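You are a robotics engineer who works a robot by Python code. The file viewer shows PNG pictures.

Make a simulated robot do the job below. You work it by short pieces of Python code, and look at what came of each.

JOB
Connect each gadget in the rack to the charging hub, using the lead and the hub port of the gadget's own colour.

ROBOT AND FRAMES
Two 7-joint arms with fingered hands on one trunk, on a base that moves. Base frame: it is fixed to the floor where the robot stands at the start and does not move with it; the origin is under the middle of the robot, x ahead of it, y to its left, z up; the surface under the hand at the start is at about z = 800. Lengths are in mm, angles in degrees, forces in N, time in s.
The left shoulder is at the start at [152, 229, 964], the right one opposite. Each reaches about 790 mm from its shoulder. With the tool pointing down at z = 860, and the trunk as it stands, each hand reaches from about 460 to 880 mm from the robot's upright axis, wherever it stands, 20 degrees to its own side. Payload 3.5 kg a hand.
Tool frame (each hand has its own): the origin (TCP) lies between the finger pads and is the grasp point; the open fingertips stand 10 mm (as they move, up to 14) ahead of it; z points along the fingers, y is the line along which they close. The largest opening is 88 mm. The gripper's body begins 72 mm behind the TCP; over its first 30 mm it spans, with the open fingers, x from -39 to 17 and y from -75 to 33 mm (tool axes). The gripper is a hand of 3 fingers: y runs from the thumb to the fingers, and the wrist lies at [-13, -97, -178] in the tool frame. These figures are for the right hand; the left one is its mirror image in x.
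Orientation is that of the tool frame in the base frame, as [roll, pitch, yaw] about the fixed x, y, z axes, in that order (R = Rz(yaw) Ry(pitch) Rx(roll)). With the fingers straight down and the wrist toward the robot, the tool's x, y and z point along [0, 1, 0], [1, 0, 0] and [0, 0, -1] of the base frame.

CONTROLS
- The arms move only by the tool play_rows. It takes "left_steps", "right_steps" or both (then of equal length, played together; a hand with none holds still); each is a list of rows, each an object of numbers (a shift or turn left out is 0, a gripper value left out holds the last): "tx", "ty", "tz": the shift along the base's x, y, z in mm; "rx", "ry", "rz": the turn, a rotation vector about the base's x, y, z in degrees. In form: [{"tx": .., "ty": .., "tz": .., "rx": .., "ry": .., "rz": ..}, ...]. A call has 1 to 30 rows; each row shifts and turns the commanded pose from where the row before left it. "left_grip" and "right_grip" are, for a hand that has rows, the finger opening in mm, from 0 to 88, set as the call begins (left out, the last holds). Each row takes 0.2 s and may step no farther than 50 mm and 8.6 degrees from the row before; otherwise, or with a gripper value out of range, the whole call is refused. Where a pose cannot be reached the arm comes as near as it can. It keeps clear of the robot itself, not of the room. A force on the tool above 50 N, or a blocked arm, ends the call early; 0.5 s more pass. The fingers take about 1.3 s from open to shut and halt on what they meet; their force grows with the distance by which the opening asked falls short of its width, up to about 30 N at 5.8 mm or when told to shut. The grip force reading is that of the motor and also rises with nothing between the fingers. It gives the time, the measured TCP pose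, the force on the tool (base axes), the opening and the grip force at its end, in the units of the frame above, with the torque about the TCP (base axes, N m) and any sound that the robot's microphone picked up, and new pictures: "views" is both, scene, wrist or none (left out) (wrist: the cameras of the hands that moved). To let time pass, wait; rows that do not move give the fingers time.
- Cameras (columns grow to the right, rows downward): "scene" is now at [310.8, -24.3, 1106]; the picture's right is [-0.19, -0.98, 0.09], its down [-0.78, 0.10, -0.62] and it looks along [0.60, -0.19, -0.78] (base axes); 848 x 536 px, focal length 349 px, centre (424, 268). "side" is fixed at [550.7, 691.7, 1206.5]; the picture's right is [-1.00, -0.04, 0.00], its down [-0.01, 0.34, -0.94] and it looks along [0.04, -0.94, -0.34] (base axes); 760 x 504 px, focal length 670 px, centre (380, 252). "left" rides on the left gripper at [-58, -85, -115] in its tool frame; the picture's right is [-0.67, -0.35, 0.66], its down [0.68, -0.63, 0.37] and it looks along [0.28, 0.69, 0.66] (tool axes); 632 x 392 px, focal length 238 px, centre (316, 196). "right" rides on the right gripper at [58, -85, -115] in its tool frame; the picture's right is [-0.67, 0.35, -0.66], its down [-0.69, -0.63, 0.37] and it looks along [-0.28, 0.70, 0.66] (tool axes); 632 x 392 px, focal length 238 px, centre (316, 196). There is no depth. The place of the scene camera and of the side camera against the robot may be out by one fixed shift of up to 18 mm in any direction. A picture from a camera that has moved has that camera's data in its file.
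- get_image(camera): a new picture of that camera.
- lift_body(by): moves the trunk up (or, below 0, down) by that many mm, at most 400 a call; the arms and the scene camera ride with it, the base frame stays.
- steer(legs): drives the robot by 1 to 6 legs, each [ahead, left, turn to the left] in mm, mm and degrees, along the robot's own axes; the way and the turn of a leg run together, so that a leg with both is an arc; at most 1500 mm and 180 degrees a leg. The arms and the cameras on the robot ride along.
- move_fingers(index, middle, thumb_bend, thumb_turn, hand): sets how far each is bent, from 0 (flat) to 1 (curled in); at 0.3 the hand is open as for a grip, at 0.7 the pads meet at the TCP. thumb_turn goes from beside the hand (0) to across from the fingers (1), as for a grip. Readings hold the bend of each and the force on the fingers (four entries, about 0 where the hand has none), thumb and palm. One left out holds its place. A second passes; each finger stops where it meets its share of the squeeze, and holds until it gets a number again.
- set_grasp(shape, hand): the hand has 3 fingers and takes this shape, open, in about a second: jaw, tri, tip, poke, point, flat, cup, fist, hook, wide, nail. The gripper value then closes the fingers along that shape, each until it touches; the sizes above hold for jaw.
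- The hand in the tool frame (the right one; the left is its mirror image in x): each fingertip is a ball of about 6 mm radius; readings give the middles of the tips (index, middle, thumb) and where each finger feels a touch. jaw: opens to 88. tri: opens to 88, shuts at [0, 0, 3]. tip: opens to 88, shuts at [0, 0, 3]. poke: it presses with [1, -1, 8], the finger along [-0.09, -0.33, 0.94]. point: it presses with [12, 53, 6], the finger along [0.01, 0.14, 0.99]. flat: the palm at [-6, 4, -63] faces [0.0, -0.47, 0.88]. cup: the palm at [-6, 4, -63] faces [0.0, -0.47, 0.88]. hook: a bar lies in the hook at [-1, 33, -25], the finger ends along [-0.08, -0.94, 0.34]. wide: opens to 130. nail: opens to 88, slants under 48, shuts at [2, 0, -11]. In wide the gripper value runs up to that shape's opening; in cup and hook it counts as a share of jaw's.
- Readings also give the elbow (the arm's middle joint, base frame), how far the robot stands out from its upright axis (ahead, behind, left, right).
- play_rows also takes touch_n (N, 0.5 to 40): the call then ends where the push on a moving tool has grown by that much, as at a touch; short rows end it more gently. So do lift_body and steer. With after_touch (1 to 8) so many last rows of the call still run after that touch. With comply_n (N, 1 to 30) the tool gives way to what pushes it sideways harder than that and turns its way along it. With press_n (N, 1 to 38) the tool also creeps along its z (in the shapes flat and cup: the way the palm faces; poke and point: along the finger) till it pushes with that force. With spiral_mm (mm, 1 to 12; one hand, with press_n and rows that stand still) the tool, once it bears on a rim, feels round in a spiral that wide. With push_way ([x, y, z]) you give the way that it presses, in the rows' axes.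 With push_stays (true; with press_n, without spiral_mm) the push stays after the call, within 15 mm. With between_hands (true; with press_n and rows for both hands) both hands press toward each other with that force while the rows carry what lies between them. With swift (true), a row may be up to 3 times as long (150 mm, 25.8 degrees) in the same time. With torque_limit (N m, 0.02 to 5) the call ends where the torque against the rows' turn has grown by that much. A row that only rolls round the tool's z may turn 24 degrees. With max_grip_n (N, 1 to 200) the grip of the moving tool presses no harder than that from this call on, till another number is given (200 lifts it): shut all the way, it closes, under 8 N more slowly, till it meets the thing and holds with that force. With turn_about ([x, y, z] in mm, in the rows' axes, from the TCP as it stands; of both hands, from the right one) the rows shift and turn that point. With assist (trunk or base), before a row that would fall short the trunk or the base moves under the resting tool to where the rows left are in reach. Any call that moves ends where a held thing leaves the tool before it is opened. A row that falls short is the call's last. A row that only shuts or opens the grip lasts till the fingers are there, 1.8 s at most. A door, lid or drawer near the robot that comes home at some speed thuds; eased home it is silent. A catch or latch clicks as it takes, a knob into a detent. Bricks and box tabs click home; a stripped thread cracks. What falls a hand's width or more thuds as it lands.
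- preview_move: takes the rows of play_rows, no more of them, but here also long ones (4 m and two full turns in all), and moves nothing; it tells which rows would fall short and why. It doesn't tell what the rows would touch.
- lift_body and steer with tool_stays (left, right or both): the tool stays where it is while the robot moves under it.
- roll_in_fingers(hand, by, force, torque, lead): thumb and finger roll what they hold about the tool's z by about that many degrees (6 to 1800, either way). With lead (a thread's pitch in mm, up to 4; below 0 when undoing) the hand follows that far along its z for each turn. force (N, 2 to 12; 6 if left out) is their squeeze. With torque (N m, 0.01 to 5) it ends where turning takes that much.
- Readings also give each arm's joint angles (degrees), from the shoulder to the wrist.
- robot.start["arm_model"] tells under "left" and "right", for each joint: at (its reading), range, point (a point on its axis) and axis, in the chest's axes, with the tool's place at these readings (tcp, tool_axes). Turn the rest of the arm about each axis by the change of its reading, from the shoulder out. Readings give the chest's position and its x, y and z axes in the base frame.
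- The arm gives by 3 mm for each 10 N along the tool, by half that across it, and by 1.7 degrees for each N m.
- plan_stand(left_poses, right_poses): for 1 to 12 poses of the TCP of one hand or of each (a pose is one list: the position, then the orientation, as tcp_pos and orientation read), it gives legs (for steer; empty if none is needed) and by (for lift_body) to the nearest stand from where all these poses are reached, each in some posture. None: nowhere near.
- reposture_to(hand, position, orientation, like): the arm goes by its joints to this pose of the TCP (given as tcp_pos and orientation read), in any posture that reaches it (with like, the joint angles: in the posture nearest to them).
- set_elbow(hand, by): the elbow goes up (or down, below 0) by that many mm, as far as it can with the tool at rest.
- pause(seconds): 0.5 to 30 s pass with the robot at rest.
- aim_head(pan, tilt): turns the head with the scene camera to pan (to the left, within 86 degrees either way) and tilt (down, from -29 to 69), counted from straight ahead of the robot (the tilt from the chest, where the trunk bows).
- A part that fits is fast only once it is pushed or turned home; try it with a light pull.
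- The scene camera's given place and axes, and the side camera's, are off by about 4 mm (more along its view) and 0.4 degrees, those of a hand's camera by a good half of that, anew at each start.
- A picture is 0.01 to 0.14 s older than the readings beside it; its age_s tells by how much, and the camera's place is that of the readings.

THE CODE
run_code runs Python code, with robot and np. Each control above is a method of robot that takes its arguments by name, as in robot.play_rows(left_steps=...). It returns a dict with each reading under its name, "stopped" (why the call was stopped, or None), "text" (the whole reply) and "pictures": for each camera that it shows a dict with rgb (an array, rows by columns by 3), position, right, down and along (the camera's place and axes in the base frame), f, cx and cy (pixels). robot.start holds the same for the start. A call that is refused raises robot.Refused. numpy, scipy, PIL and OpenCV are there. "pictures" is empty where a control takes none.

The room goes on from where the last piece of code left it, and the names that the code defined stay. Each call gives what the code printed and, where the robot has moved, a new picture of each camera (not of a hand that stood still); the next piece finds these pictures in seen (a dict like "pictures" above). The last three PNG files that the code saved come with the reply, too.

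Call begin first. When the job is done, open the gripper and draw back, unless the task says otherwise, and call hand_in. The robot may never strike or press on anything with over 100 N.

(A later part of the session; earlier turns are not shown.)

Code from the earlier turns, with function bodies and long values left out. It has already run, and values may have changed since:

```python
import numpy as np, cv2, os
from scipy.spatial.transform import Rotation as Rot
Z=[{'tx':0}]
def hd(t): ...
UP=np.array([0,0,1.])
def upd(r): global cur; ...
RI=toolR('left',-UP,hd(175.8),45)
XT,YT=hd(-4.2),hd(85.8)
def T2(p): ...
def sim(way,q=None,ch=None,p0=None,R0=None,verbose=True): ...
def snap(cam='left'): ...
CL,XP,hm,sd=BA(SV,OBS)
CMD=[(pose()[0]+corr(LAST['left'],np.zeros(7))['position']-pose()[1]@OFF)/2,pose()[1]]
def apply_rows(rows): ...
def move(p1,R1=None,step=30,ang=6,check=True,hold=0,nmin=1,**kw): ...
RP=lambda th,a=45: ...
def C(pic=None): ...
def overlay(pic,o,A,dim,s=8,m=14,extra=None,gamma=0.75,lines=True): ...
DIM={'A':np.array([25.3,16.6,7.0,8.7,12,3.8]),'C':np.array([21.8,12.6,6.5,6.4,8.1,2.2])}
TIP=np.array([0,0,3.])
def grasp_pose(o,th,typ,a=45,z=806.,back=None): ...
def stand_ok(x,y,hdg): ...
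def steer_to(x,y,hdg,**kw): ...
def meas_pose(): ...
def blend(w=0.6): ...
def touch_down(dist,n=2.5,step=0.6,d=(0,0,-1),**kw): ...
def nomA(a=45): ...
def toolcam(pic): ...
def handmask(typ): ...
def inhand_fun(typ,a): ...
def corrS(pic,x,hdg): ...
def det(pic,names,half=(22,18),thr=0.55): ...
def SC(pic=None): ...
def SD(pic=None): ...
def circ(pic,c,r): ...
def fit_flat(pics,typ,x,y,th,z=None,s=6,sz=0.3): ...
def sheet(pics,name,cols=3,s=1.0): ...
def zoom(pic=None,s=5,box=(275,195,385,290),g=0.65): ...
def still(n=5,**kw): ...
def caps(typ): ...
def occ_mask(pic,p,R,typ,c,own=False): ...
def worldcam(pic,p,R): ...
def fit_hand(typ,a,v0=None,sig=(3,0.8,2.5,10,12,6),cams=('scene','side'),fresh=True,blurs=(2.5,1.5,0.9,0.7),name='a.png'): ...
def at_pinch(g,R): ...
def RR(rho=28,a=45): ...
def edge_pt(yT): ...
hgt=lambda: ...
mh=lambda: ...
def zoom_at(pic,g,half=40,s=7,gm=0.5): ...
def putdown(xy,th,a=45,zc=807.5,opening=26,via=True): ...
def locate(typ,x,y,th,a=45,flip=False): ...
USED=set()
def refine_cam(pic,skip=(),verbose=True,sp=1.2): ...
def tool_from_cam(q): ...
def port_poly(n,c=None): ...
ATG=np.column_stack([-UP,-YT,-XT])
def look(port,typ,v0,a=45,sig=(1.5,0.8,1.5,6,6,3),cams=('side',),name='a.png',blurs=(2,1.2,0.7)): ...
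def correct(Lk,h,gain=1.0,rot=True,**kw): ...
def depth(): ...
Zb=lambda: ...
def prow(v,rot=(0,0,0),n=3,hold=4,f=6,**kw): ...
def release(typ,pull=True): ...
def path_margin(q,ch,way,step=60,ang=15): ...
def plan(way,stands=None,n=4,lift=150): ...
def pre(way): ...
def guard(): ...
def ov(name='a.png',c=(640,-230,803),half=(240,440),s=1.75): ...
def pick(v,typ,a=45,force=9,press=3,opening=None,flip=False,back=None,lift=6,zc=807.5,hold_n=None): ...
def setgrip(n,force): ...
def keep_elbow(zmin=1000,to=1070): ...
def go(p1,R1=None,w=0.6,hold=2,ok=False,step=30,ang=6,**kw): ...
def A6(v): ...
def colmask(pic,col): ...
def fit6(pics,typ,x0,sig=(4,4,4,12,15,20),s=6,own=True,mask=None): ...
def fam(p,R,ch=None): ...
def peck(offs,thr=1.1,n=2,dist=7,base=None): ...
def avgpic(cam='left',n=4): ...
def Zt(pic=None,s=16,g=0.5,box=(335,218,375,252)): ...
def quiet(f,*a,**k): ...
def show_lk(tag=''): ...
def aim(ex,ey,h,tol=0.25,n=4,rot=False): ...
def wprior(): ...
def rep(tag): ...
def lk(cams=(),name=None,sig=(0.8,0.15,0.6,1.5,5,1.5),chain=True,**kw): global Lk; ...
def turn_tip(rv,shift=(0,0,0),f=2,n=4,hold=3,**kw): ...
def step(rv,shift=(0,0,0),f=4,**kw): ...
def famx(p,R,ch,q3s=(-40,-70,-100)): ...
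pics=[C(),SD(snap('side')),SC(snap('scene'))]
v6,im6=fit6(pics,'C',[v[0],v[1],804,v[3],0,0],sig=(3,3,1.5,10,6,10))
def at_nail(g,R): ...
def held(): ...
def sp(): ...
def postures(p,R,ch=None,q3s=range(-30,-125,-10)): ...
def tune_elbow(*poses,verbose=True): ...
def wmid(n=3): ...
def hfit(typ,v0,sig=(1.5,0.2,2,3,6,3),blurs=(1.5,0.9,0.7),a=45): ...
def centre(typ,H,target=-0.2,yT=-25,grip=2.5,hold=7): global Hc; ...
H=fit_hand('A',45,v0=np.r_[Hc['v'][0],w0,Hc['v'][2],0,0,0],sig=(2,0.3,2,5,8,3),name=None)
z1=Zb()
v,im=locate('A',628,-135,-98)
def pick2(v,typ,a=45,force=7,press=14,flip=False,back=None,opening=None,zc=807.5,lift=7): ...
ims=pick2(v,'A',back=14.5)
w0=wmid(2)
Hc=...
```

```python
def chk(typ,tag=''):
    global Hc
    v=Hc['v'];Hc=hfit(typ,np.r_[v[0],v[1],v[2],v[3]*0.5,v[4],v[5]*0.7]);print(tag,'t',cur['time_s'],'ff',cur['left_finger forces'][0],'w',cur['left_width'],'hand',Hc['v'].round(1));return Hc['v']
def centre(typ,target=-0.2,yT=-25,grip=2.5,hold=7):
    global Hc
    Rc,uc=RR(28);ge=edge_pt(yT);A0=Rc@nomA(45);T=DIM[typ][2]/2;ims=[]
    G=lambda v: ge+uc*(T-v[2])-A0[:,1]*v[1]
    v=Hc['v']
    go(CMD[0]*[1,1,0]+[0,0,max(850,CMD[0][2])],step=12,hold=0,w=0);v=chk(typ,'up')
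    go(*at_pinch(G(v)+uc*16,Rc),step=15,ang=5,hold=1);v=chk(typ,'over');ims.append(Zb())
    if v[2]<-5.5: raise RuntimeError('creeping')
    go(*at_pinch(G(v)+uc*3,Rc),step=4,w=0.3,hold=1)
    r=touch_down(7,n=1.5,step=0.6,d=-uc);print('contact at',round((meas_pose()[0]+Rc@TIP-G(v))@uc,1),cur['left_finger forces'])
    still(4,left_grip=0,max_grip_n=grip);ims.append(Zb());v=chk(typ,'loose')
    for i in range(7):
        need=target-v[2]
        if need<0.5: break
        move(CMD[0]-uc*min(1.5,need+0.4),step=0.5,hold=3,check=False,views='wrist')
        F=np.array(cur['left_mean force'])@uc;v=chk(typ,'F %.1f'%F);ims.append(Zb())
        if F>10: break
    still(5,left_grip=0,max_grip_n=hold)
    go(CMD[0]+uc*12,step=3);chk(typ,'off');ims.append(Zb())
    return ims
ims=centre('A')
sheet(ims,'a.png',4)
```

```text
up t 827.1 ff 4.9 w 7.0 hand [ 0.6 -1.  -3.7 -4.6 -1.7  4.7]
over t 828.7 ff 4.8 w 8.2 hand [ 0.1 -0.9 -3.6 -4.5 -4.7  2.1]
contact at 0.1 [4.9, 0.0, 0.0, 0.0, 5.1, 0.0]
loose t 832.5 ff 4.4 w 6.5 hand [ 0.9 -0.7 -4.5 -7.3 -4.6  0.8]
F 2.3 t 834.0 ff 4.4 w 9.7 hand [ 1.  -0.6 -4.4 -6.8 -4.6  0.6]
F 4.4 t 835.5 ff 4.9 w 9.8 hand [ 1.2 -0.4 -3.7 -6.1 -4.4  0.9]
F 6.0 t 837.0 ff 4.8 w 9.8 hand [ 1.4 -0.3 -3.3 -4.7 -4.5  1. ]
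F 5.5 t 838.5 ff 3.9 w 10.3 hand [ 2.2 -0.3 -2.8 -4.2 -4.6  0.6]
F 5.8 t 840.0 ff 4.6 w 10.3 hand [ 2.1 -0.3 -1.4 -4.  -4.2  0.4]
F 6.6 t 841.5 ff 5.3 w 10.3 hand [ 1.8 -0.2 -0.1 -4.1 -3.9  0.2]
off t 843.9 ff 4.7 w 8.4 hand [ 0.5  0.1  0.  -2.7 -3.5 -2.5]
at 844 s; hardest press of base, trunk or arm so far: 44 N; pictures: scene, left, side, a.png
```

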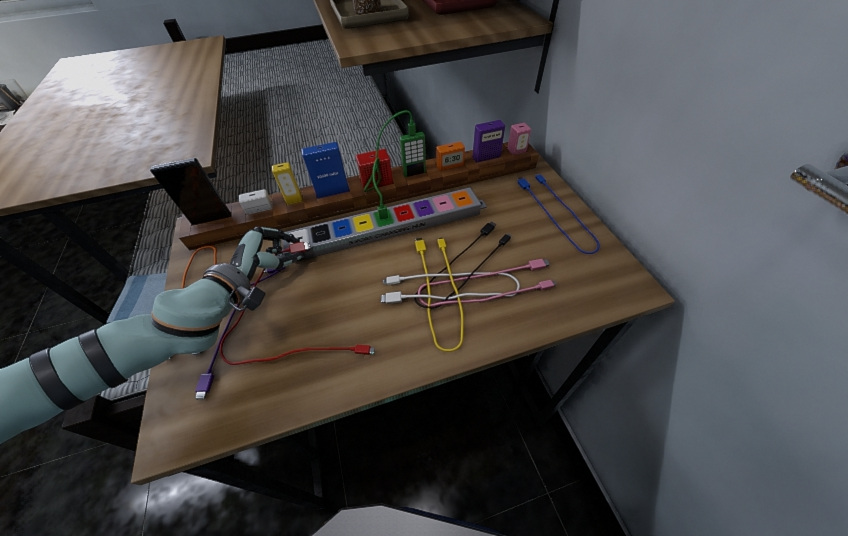

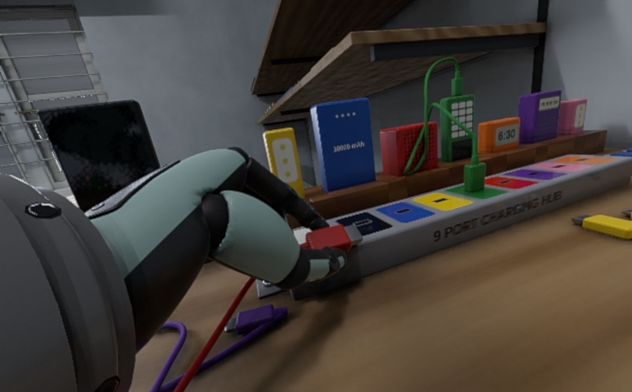

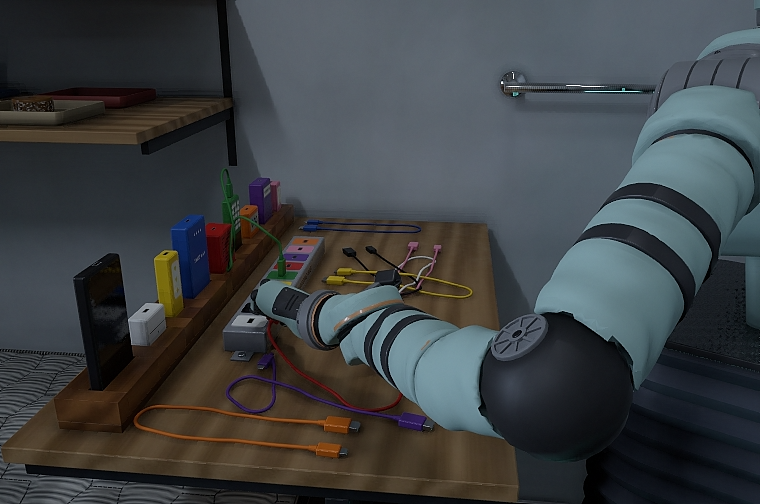

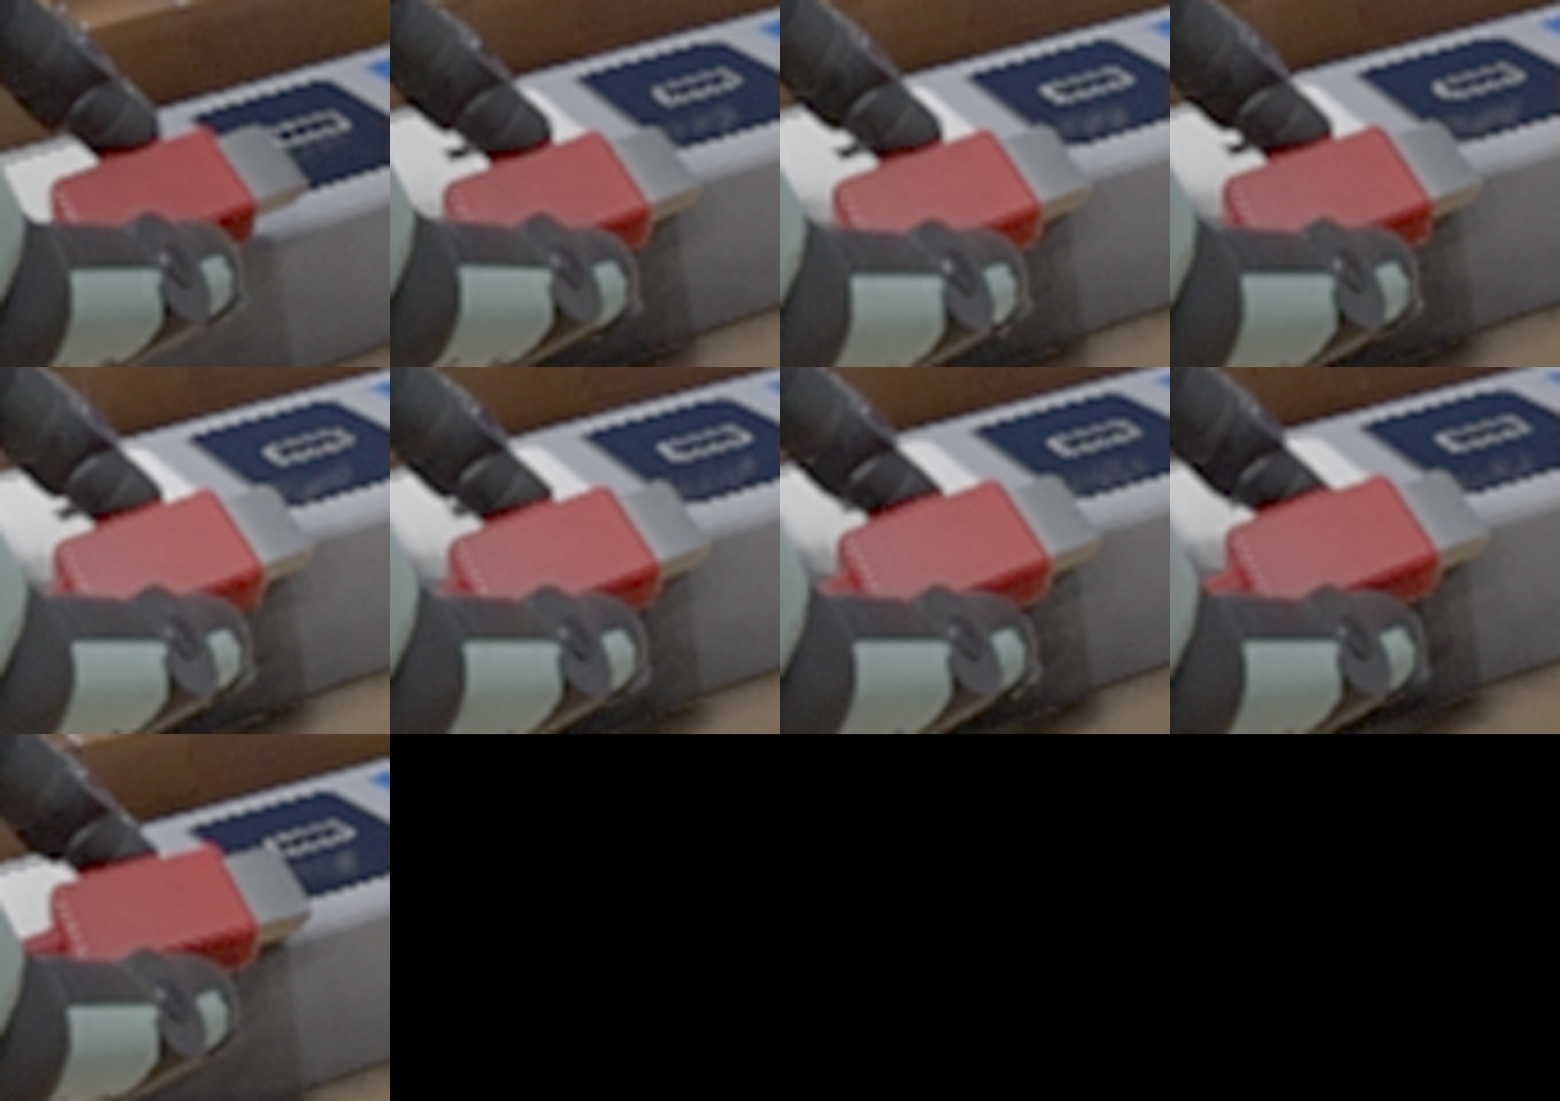

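```python
still(5,left_grip=0,max_grip_n=13);chk('A','firm')
go(*at_pinch([655,-110,900],RP(-100,45)),step=12,ang=4);chk('A')
port='hred';Rin=Rot.from_rotvec(np.radians(YT*3)).as_matrix()@RI
tune_elbow(at_pinch(XP[port]+[0,0,30],Rin),tuple(CMD))
way=[at_pinch([670,-240,910],Rin),at_pinch(XP[port]-XT*4+[0,0,42],Rin)]
sim(way);pre(way)
go(*way[0],step=12,ang=5);sp();chk('A')
tune_elbow(at_pinch(XP[port]+[0,0,25],Rin))
go(*way[1],step=10,ang=4);sp();v=chk('A')
W0=[wmid(4)];print(W0);VREF=v.copy()
Lk=look(port,'A',np.r_[v[0],W0[0],v[2:]],sig=(1.5,0.5,1.5,3,6,3))
```

```text
firm t 845.0 ff 7.0 w 6.5 hand [ 1.3  0.4 -0.1 -3.4 -3.6 -1.6]
elbow 982.7 -> 1047.0 
 t 848.2 ff 7.3 w 8.2 hand [ 1.3  0.5 -0.6 -1.  -1.8  0.5]
elbow: q3 -60 score 30 dz -4 [ 44  96 -57 127  28 -31 141] 1144
   [ 668.  -239.9  912.2] q [ 88.  68. -89. 115.  44. -53.  39.] err 0.0 elb [ 589.  135. 1147.] (73.1, 'hub', 'h12')
   [ 717.6 -281.4  875. ] q [ 87.  58. -90.  96.  42. -43.  32.] err 0.0 elb [ 593.   89. 1122.] (39.9, 'hub', 'h12')
preview: every row is in reach
t 854.5 p [ 667. -240.  912.] F [-0.22, 0.03, -0.27] w 8.2 ff 7.6 q [ 88  68 -88 116  44 -54  40] elb 1147
 t 854.5 ff 7.6 w 8.2 hand [ 1.6  0.5 -0.9  0.1 -5.4  0.2]
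elbow: q3 -80 score 60 dz -21 [ 83  68 -82 116  46 -56  36] 1134
t 857.2 p [ 718. -280.  875.] F [0.04, -0.17, -0.02] w 8.2 ff 7.5 q [ 82  58 -83  97  44 -45  27] elb 1104
 t 857.2 ff 7.5 w 8.2 hand [ 1.7  0.5 -0.9  0.3 -6.9 -1.5]
[-1.23125]
cam fix [ 0.7 -0.7 -0.6] 5 rms 0.08
hand [ 1.  -0.8  0.7  0.8 -5.2 -1.5] shift [0.3 0.  0.1] | tip-port (x,y,z) [-6.88, 2.73, 20.3] tilt [ 2.   8.2 -0.7] tool-cmd [ 0.6  0.1 -0.1]
at 859 s; hardest press of base, trunk or arm so far: 44 N; pictures: scene, left, side, a.png
```

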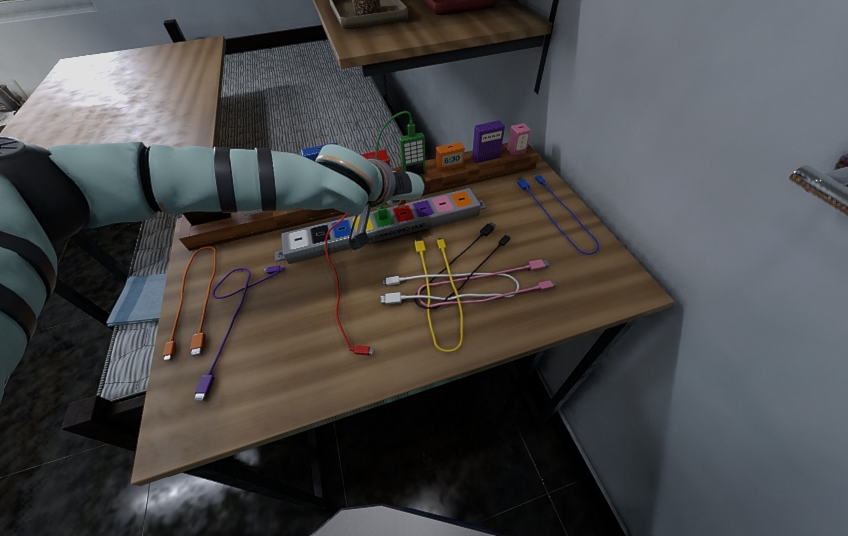

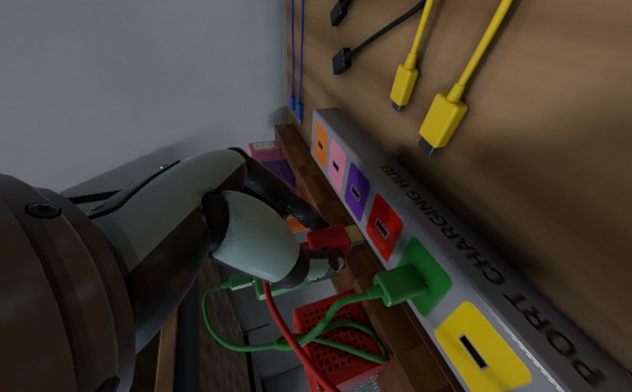

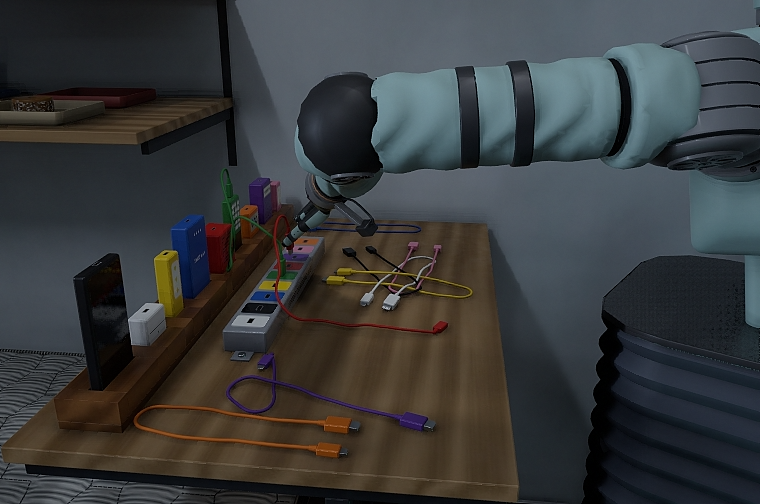

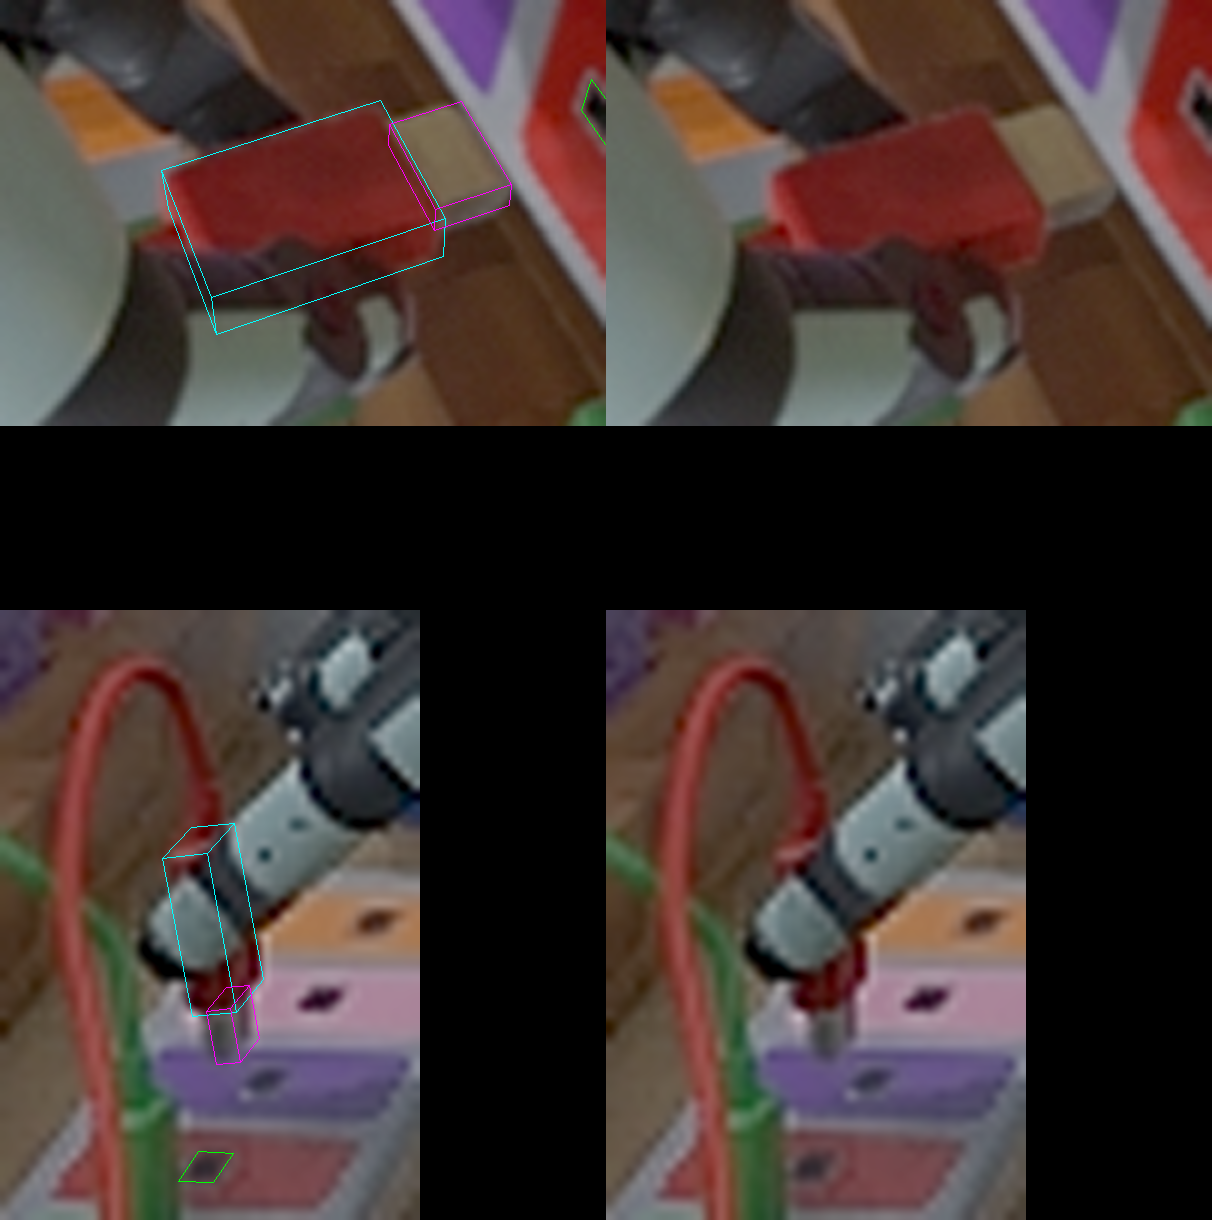

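```python
W0=[-0.5];VREF=np.r_[1.2,-0.5,0.3,0.5,-4,-1.2]
def corr_to(ex,ey,h,tilt=(0,0,0),gain=1.0,**kw):
    dR=Rot.from_rotvec(np.radians(np.array(tilt)-Lk['ang'])*gain).as_matrix()
    pn=XP[Lk['port']]+XT*ex+YT*ey+UP*h-dR@(Lk['tip']-Lk['p'])
    return move(CMD[0]+pn-Lk['p'],dR@CMD[1],step=4,ang=3,hold=3,views='wrist',**kw)
lk(chain=False,cams=('side',));show_lk()
corr_to(0,0,7,tilt=(0,2,0));lk(cams=('side',));show_lk()
corr_to(0,0,2,gain=0);lk(cams=('side',));show_lk();i1=Lk['ims']
z_ref=meas_pose()[0][2]-Lk['e'][2]
r=touch_down(8,n=2,step=0.4);still(2);lk(cams=('side',));show_lk('touch %.1f'%depth())
sheet([i1[0],i1[2],i1[3],Lk['ims'][0],Lk['ims'][2],Zt(avgpic(),12,0.5,(335,212,380,255))],'a.png',3)
```

```text
e [-5.76, 3.08, 20.24] tilt [ 3.6  6.  -1.5] hand [ 1.  -0.5  0.4  1.5 -3.2 -3.3]
 e [0.19, -2.23, 6.02] tilt [-3.7 -3.2  0. ] hand [ 1.  -0.4  0.3  1.5  2.1  0.1]
 e [-1.04, -0.02, 2.64] tilt [-5.9 -1.8  2.1] hand [ 1.5 -0.4  0.7 -0.6  1.   2.3]
touch 0.2 e [2.74, -2.17, -0.74] tilt [-7.2 -7.1  0. ] hand [ 1.1 -0.4  0.5  1.6  6.2  3.3]
at 864 s; hardest press of base, trunk or arm so far: 44 N; pictures: scene, left, side, a.png
```

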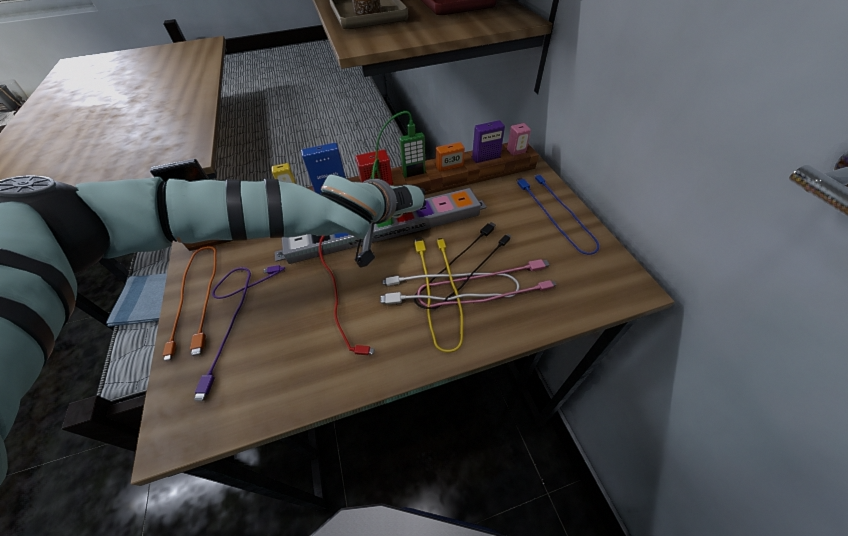

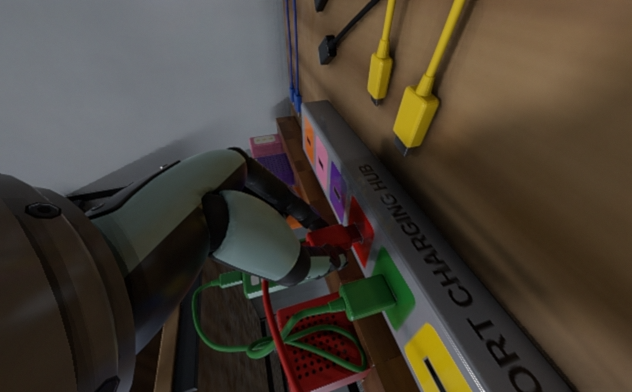

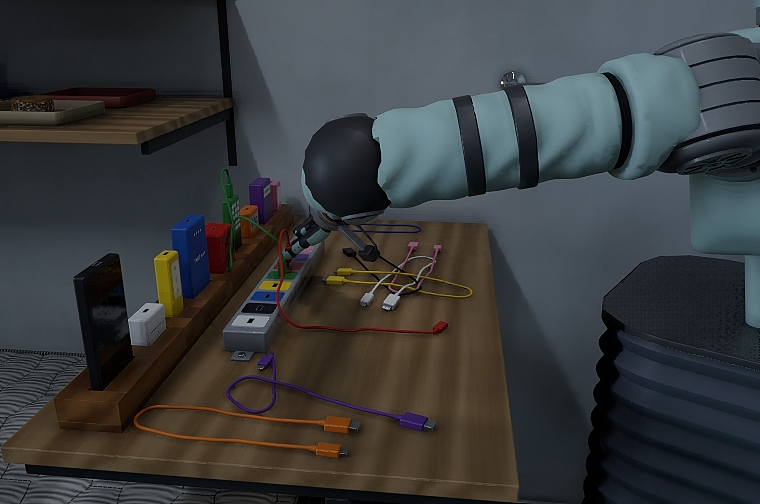

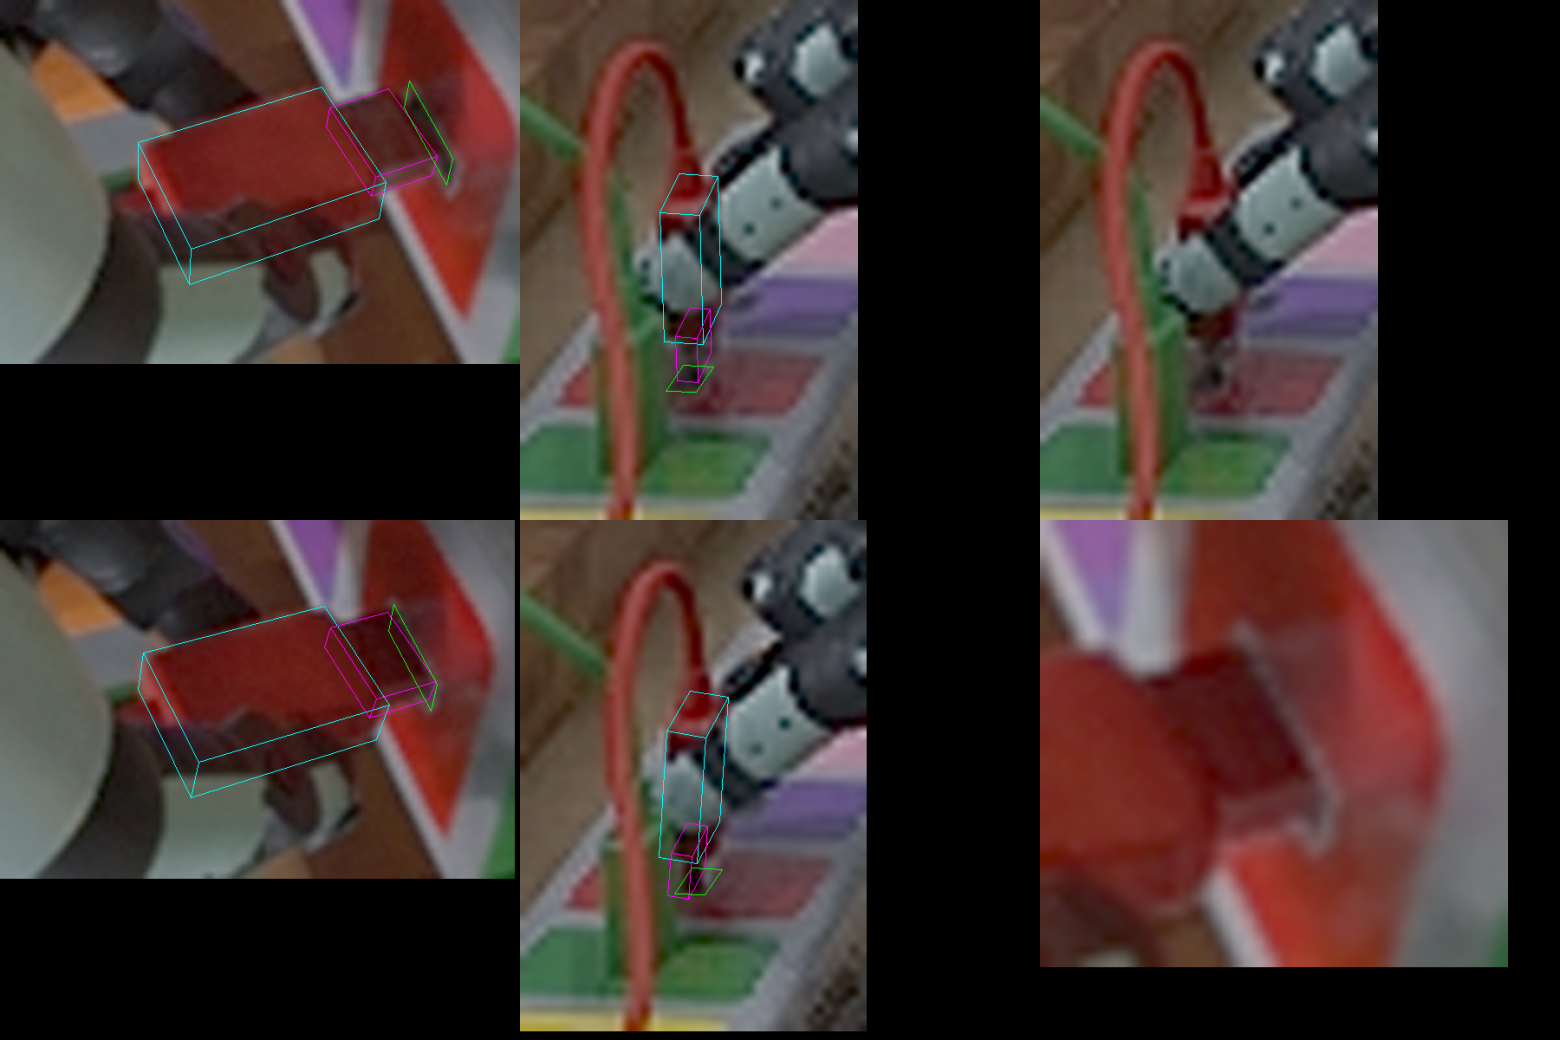

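```python
def press_rows(rows,f,hold=2,**kw):
    r=upd(robot.play_rows(left_steps=rows+Z*hold,press_n=f,push_way=[0,0,-1],push_stays=True,views='wrist',**kw));apply_rows(rows);return r
def heard(r=None): return [l for l in (r or cur)['text'].split('\n') if 'heard' in l]
def circ_rows(rx,ry,n=8,sgn=1):
    pts=[np.zeros(3)]+[XT*rx*np.cos(t)+YT*ry*np.sin(t)*sgn for t in np.linspace(0,2*np.pi,n+1)]+[np.zeros(3)]
    return [dict(tx=float(b[0]-a[0]),ty=float(b[1]-a[1])) for a,b in zip(pts,pts[1:])]
def campose():
    w=C(snap());w['position']=(w['position']+worldcam(w,*meas_pose())['position'])/2
    w,n=quiet(refine_cam,w,skip=(port,));return (*tool_from_cam(w),n)
def rp(tag=''):
    p,R,n=campose();g=T2(p+R@TIP-XP[port]);g2=T2(meas_pose()[0]+R@TIP-XP[port])
    print(tag,'pinch-port',g.round(1),n,'read',g2.round(1),'F',np.round(T2(np.array(cur['left_mean force'])),1),'ff',cur['left_finger forces'][0],heard() or '');return g
print(np.degrees(Rot.from_matrix(CMD[1]@RI.T).as_rotvec()))
rp('touch');ims=[]
Zp=lambda: Zt(avgpic(n=2),10,0.5,(330,212,380,255))
rv=np.degrees(Rot.from_matrix(RI@CMD[1].T).as_rotvec());turn_tip(rv,f=2.5);rp('nominal');ims.append(Zp())
for i in range(2):
    press_rows(circ_rows(2,2.5,sgn=(-1)**i),3);rp('circle');ims.append(Zp())
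lk();show_lk()
sheet(ims,'a.png',3)
```

```text
[-3.4 -1.   1.5]
touch pinch-port [ 0.2  0.2 21.5] 3 read [ 0.   1.  21.2] F [0.2 0.3 0.1] ff 7.5 
  depth 1.4 F [0.25, -0.74, 2.57] ff 12.1  
nominal pinch-port [-1.5  0.  20.6] 4 read [-0.6  0.3 19.9] F [ 0.3 -0.7  2.6] ff 12.1 
circle pinch-port [-1.3  0.4 19.5] 4 read [ 0.1 -0.4 19.7] F [-0.4  0.3  2.8] ff 14.1 
circle pinch-port [-0.8  0.2 19.5] 4 read [ 0.5 -0.4 19.7] F [1.  0.5 2.8] ff 13.8 
 e [2.61, -0.33, -1.63] tilt [-3.7 -9.5 -1.6] hand [ 0.2 -0.4  0.1  1.6  9.9  3.3]
at 872 s; hardest press of base, trunk or arm so far: 44 N; pictures: scene, left, side, a.png
```

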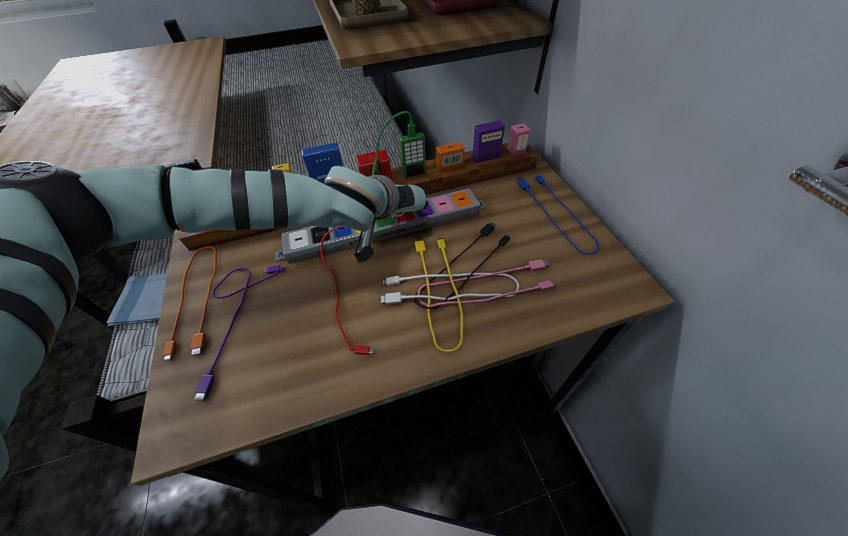

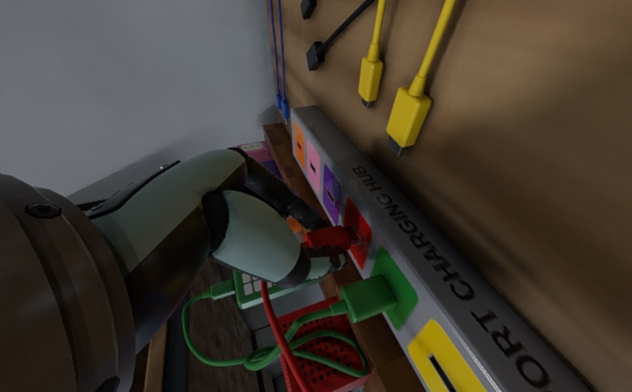

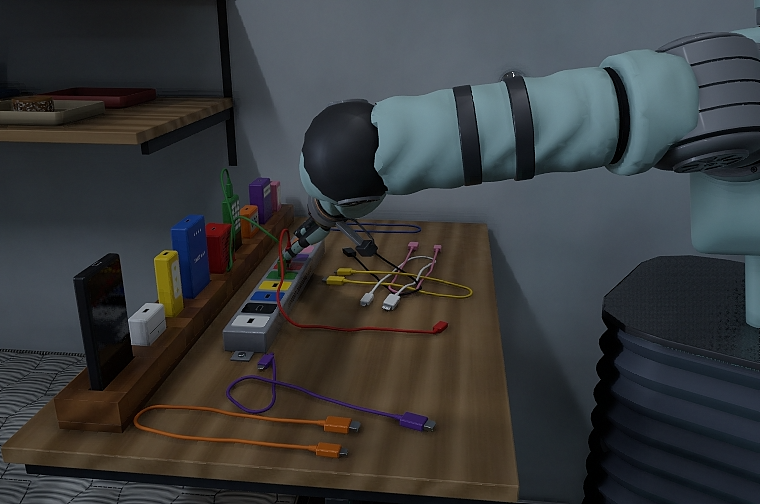

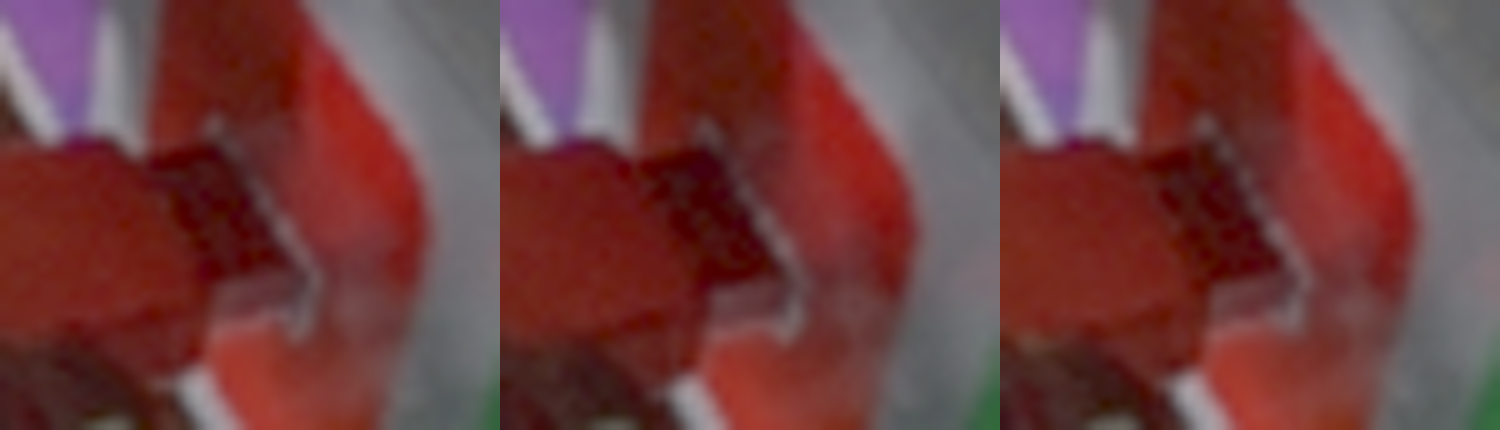

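```python
ims=[]
for f,dx in [(4,2),(7,0.8),(10,0.5),(13,0),(13,0)]:
    press_rows([dict(tx=float(XT[0]*dx/2),ty=float(XT[1]*dx/2))]*2+circ_rows(0.8,0.8,n=4),f,hold=2);g=rp('f%d'%f);h=heard();ims.append(Zp())
    if h: break
lk();show_lk()
sheet(ims,'a.png',3)
```

```text
f4 pinch-port [ 0.8  0.1 18.9] 4 read [ 2.1 -0.5 18.5] F [-0.1  1.1  4. ] ff 13.8 
f7 pinch-port [ 1.2  0.4 17.5] 4 read [ 2.1 -0.8 17.1] F [-0.5 -0.3  6.8] ff 14.5 
f10 pinch-port [ 2.9 -1.8 14.7] 3 read [ 1.9 -0.5 14.3] F [-0.6  0.2  8.9] ff 13.4 
f13 pinch-port [ 2.2 -0.6 11.2] 2 read [ 2.5 -0.7 11.4] F [-0.7  1.3 11.2] ff 13.7 ['heard: snap']
 e [3.99, -0.02, -5.12] tilt [-1.  -3.8  0.5] hand [-0.  -0.4  0.6 -0.7  3.8  0.9]
at 881 s; hardest press of base, trunk or arm so far: 44 N; pictures: scene, left, side, a.png
```

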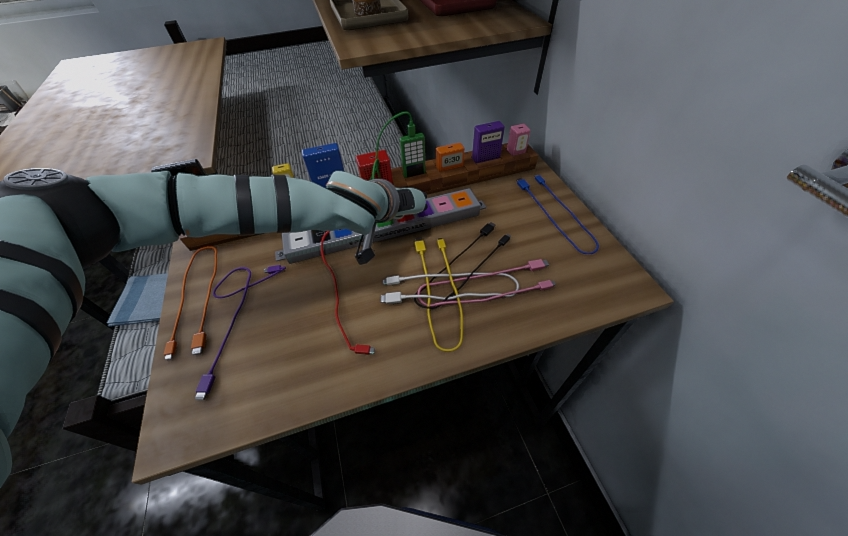

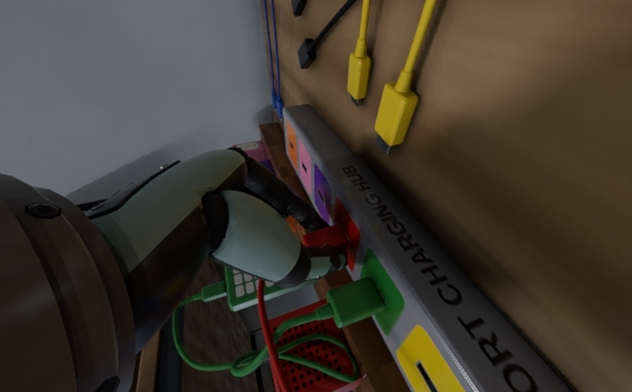

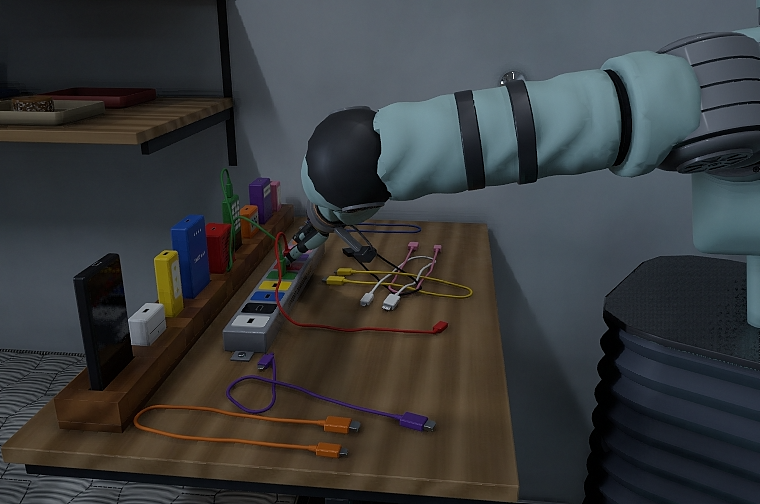

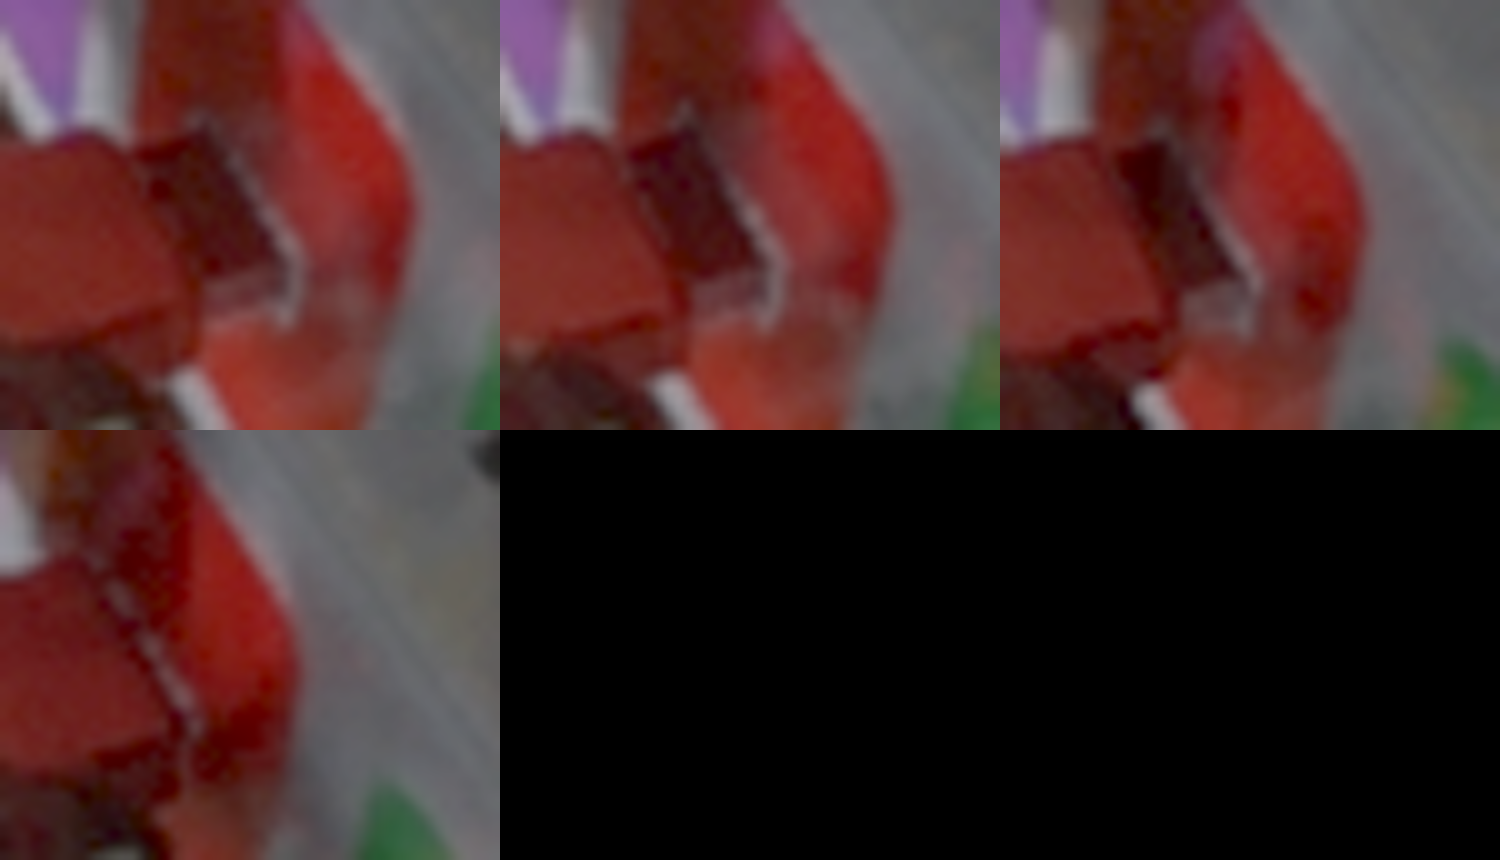

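```python
release('A');USED.add('hred')
go(CMD[0]+np.array([-50,10,30]),step=12)
w,n=refine_cam(C(avgpic()))
ims=[overlay(w,XP['hred'],ATG,DIM['A'],s=6,m=25,gamma=0.55)]
go(*at_pinch([560,-150,910],RP(-105,40)),step=15,ang=5);sp()
tune_elbow(grasp_pose([495,-135],-100,'C'))
v,im=locate('C',494,-137,-100);sp()
pics=[C(),SD(snap('side')),SC(snap('scene'))]
v6,im6=fit6(pics,'C',[v[0],v[1],804,v[3],0,0],sig=(3,3,1.5,10,6,10))
sheet(ims+im+im6,'a.png',3)
```

```text
pull stopped in row 1 (left hand): the force on the tool changed by as much 1.4 [-1.0, 0.1, -0.4]
t 888.5 stop None dev [ 0.5 -0.3  0.4] [ 0.  0. -0.] F [0.3, -0.4, 0.6] [0.08, -0.35, 0.39] w 27.4 gf 0.0 ff [0.1, 0.0, 0.0, 0.1, 0.0, 0.0] q [ 80.  59. -79. 105.  42. -55.  32.] 
cam fix [ 0.9 -1.6 -0.1] 4 rms 0.03
t 896.1 p [ 561. -148.  912.] F [0.11, 0.16, -0.24] w 27.4 ff 0.0 q [ 41  86 -48 142  41 -57 139] elb 1101
elbow: q3 -50 score 16 dz -2 [ 41  86 -48 142  41 -57 139] 1101
Traceback (most recent call last):
  File "code129", line 7, in <module>
    v,im=locate('C',494,-137,-100);sp()
         ~~~~~~^^^^^^^^^^^^^^^^^^^
  File "code56", line 5, in locate
    go(*at_pinch(g+R[:,0]*np.array([1,1,0])/max(0.3,np.linalg.norm(R[:2,0]))*32+[0,0,50],R),w=0.8,left_grip=DIM[typ][1]+11)
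    ~~^^^^^^^^^^^^^^^^^^^^^^^^^^^^^^^^^^^^^^^^^^^^^^^^^^^^^^^^^^^^^^^^^^^^^^^^^^^^^^^^^^^^^^^^^^^^^^^^^^^^^^^^^^^^^^^^^^^^^
  File "code80", line 12, in go
    r=move(p0+(p1-p0)*i/k,Rot.from_rotvec(rv*i/k).as_matrix()@R0,step=step,ang=ang,hold=hold if i==k else 0,views='wrist' if i==k else 'none',**kw)
  File "code20", line 24, in move
    if not pv_ok(pv): raise RuntimeError('preview: '+pv['text'][:500])
                      ^^^^^^^^^^^^^^^^^^^^^^^^^^^^^^^^^^^^^^^^^^^^^^^^
RuntimeError: preview: left hand would fall short: row 2, 3, 4 (row 2: joint 4 at its end (1 is at the shoulder); short by 20.0 mm and 1.0 degrees; the last pose is in reach with the trunk moved by 50.0 mm; with assist the robot looks for a place from which the rows are in reach)
left fingertips at the last pose, as now bent (base frame): [[521.0, -96.0, 857.0], [505.0, -57.0, 882.0], [483.0, -89.0, 858.0]]
at 896 s; hardest press of base, trunk or arm so far: 44 N; pictures: scene, left, side
```

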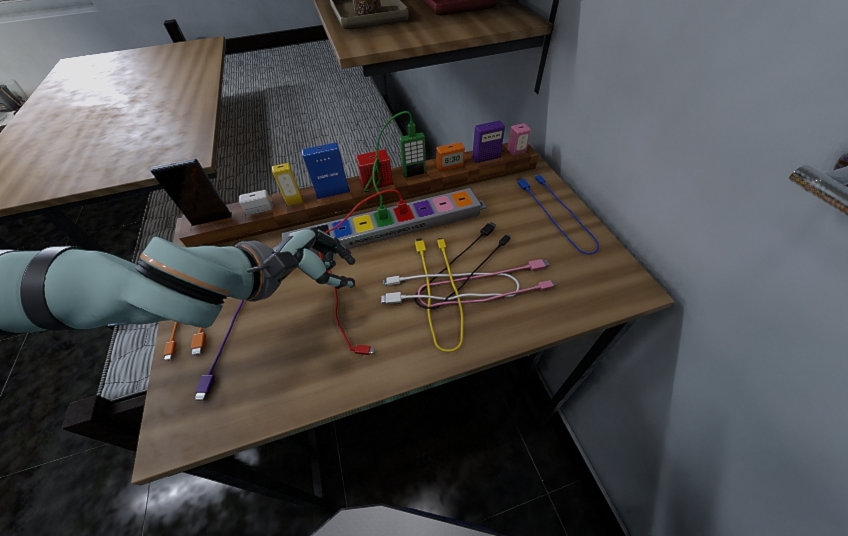

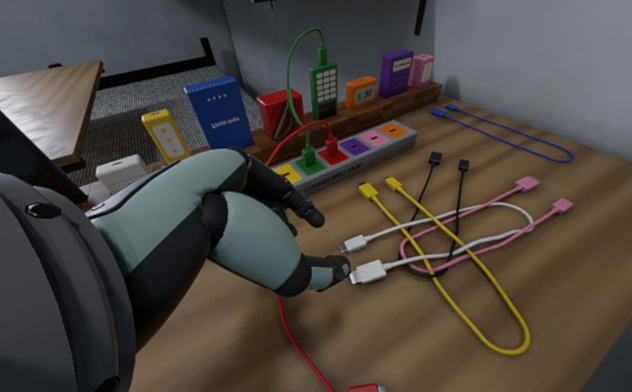

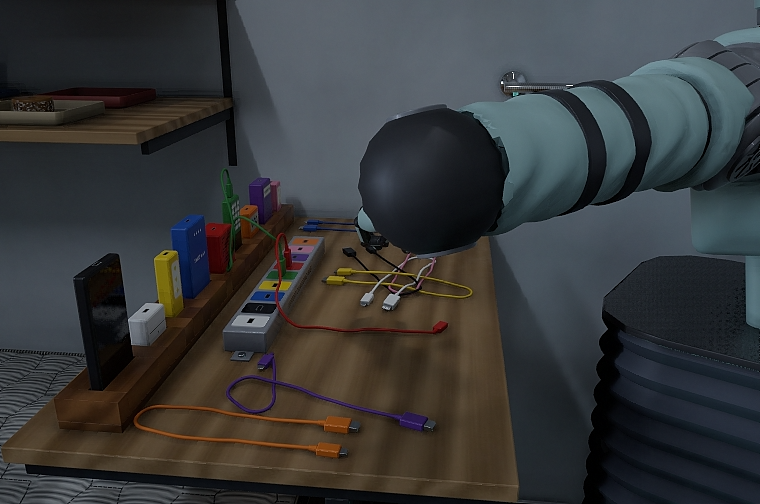

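```python
print(stand_ok(90,-55,-16))
go(CMD[0]+[0,0,40],step=15)
steer_to(90,-55,-16,tool_stays='left');sp()
upd(robot.aim_head(pan=-5,tilt=42))
tune_elbow(grasp_pose([495,-135],-100,'C'))
v,im=locate('C',494,-137,-100);sp()
pics=[C(),SD(snap('side')),SC(snap('scene'))]
v6,im6=fit6(pics,'C',[v[0],v[1],804,v[3],0,0],sig=(3,3,1.5,10,6,10))
sheet(ims+im+im6,'a.png',3)
```

```text
True
steer None [88.5, -56.2, -15.5] [518.0, 258.0, 507.0, 370.0]
t 900.3 p [ 562. -141.  951.] F None w 27.4 ff 0.0 q [ 59  57 -48 128  63 -72 118] elb 1033
elbow: q3 -80 score 21 dz 106 [ 83  66 -77 129  53 -55 133] 1130
plug [ 491.8 -137.   803.6 -113.8]
t 904.5 p [502. -95. 861.] F [-0.03, 0.14, -0.1] w 21.4 ff 0.0 q [ 56  68 -76 138  20 -58 148] elb 1046
fit6 [ 488.7 -138.9  805.3 -118.9   -2.1   -3.3] sd [0.2 0.3 0.5 0.7 0.9 1. ] shifts [ 0.3  0.2 -0.2 -0.5  1.2 -0.3]
at 904 s; hardest press of base, trunk or arm so far: 44 N; pictures: scene, right, left, side, a.png
```

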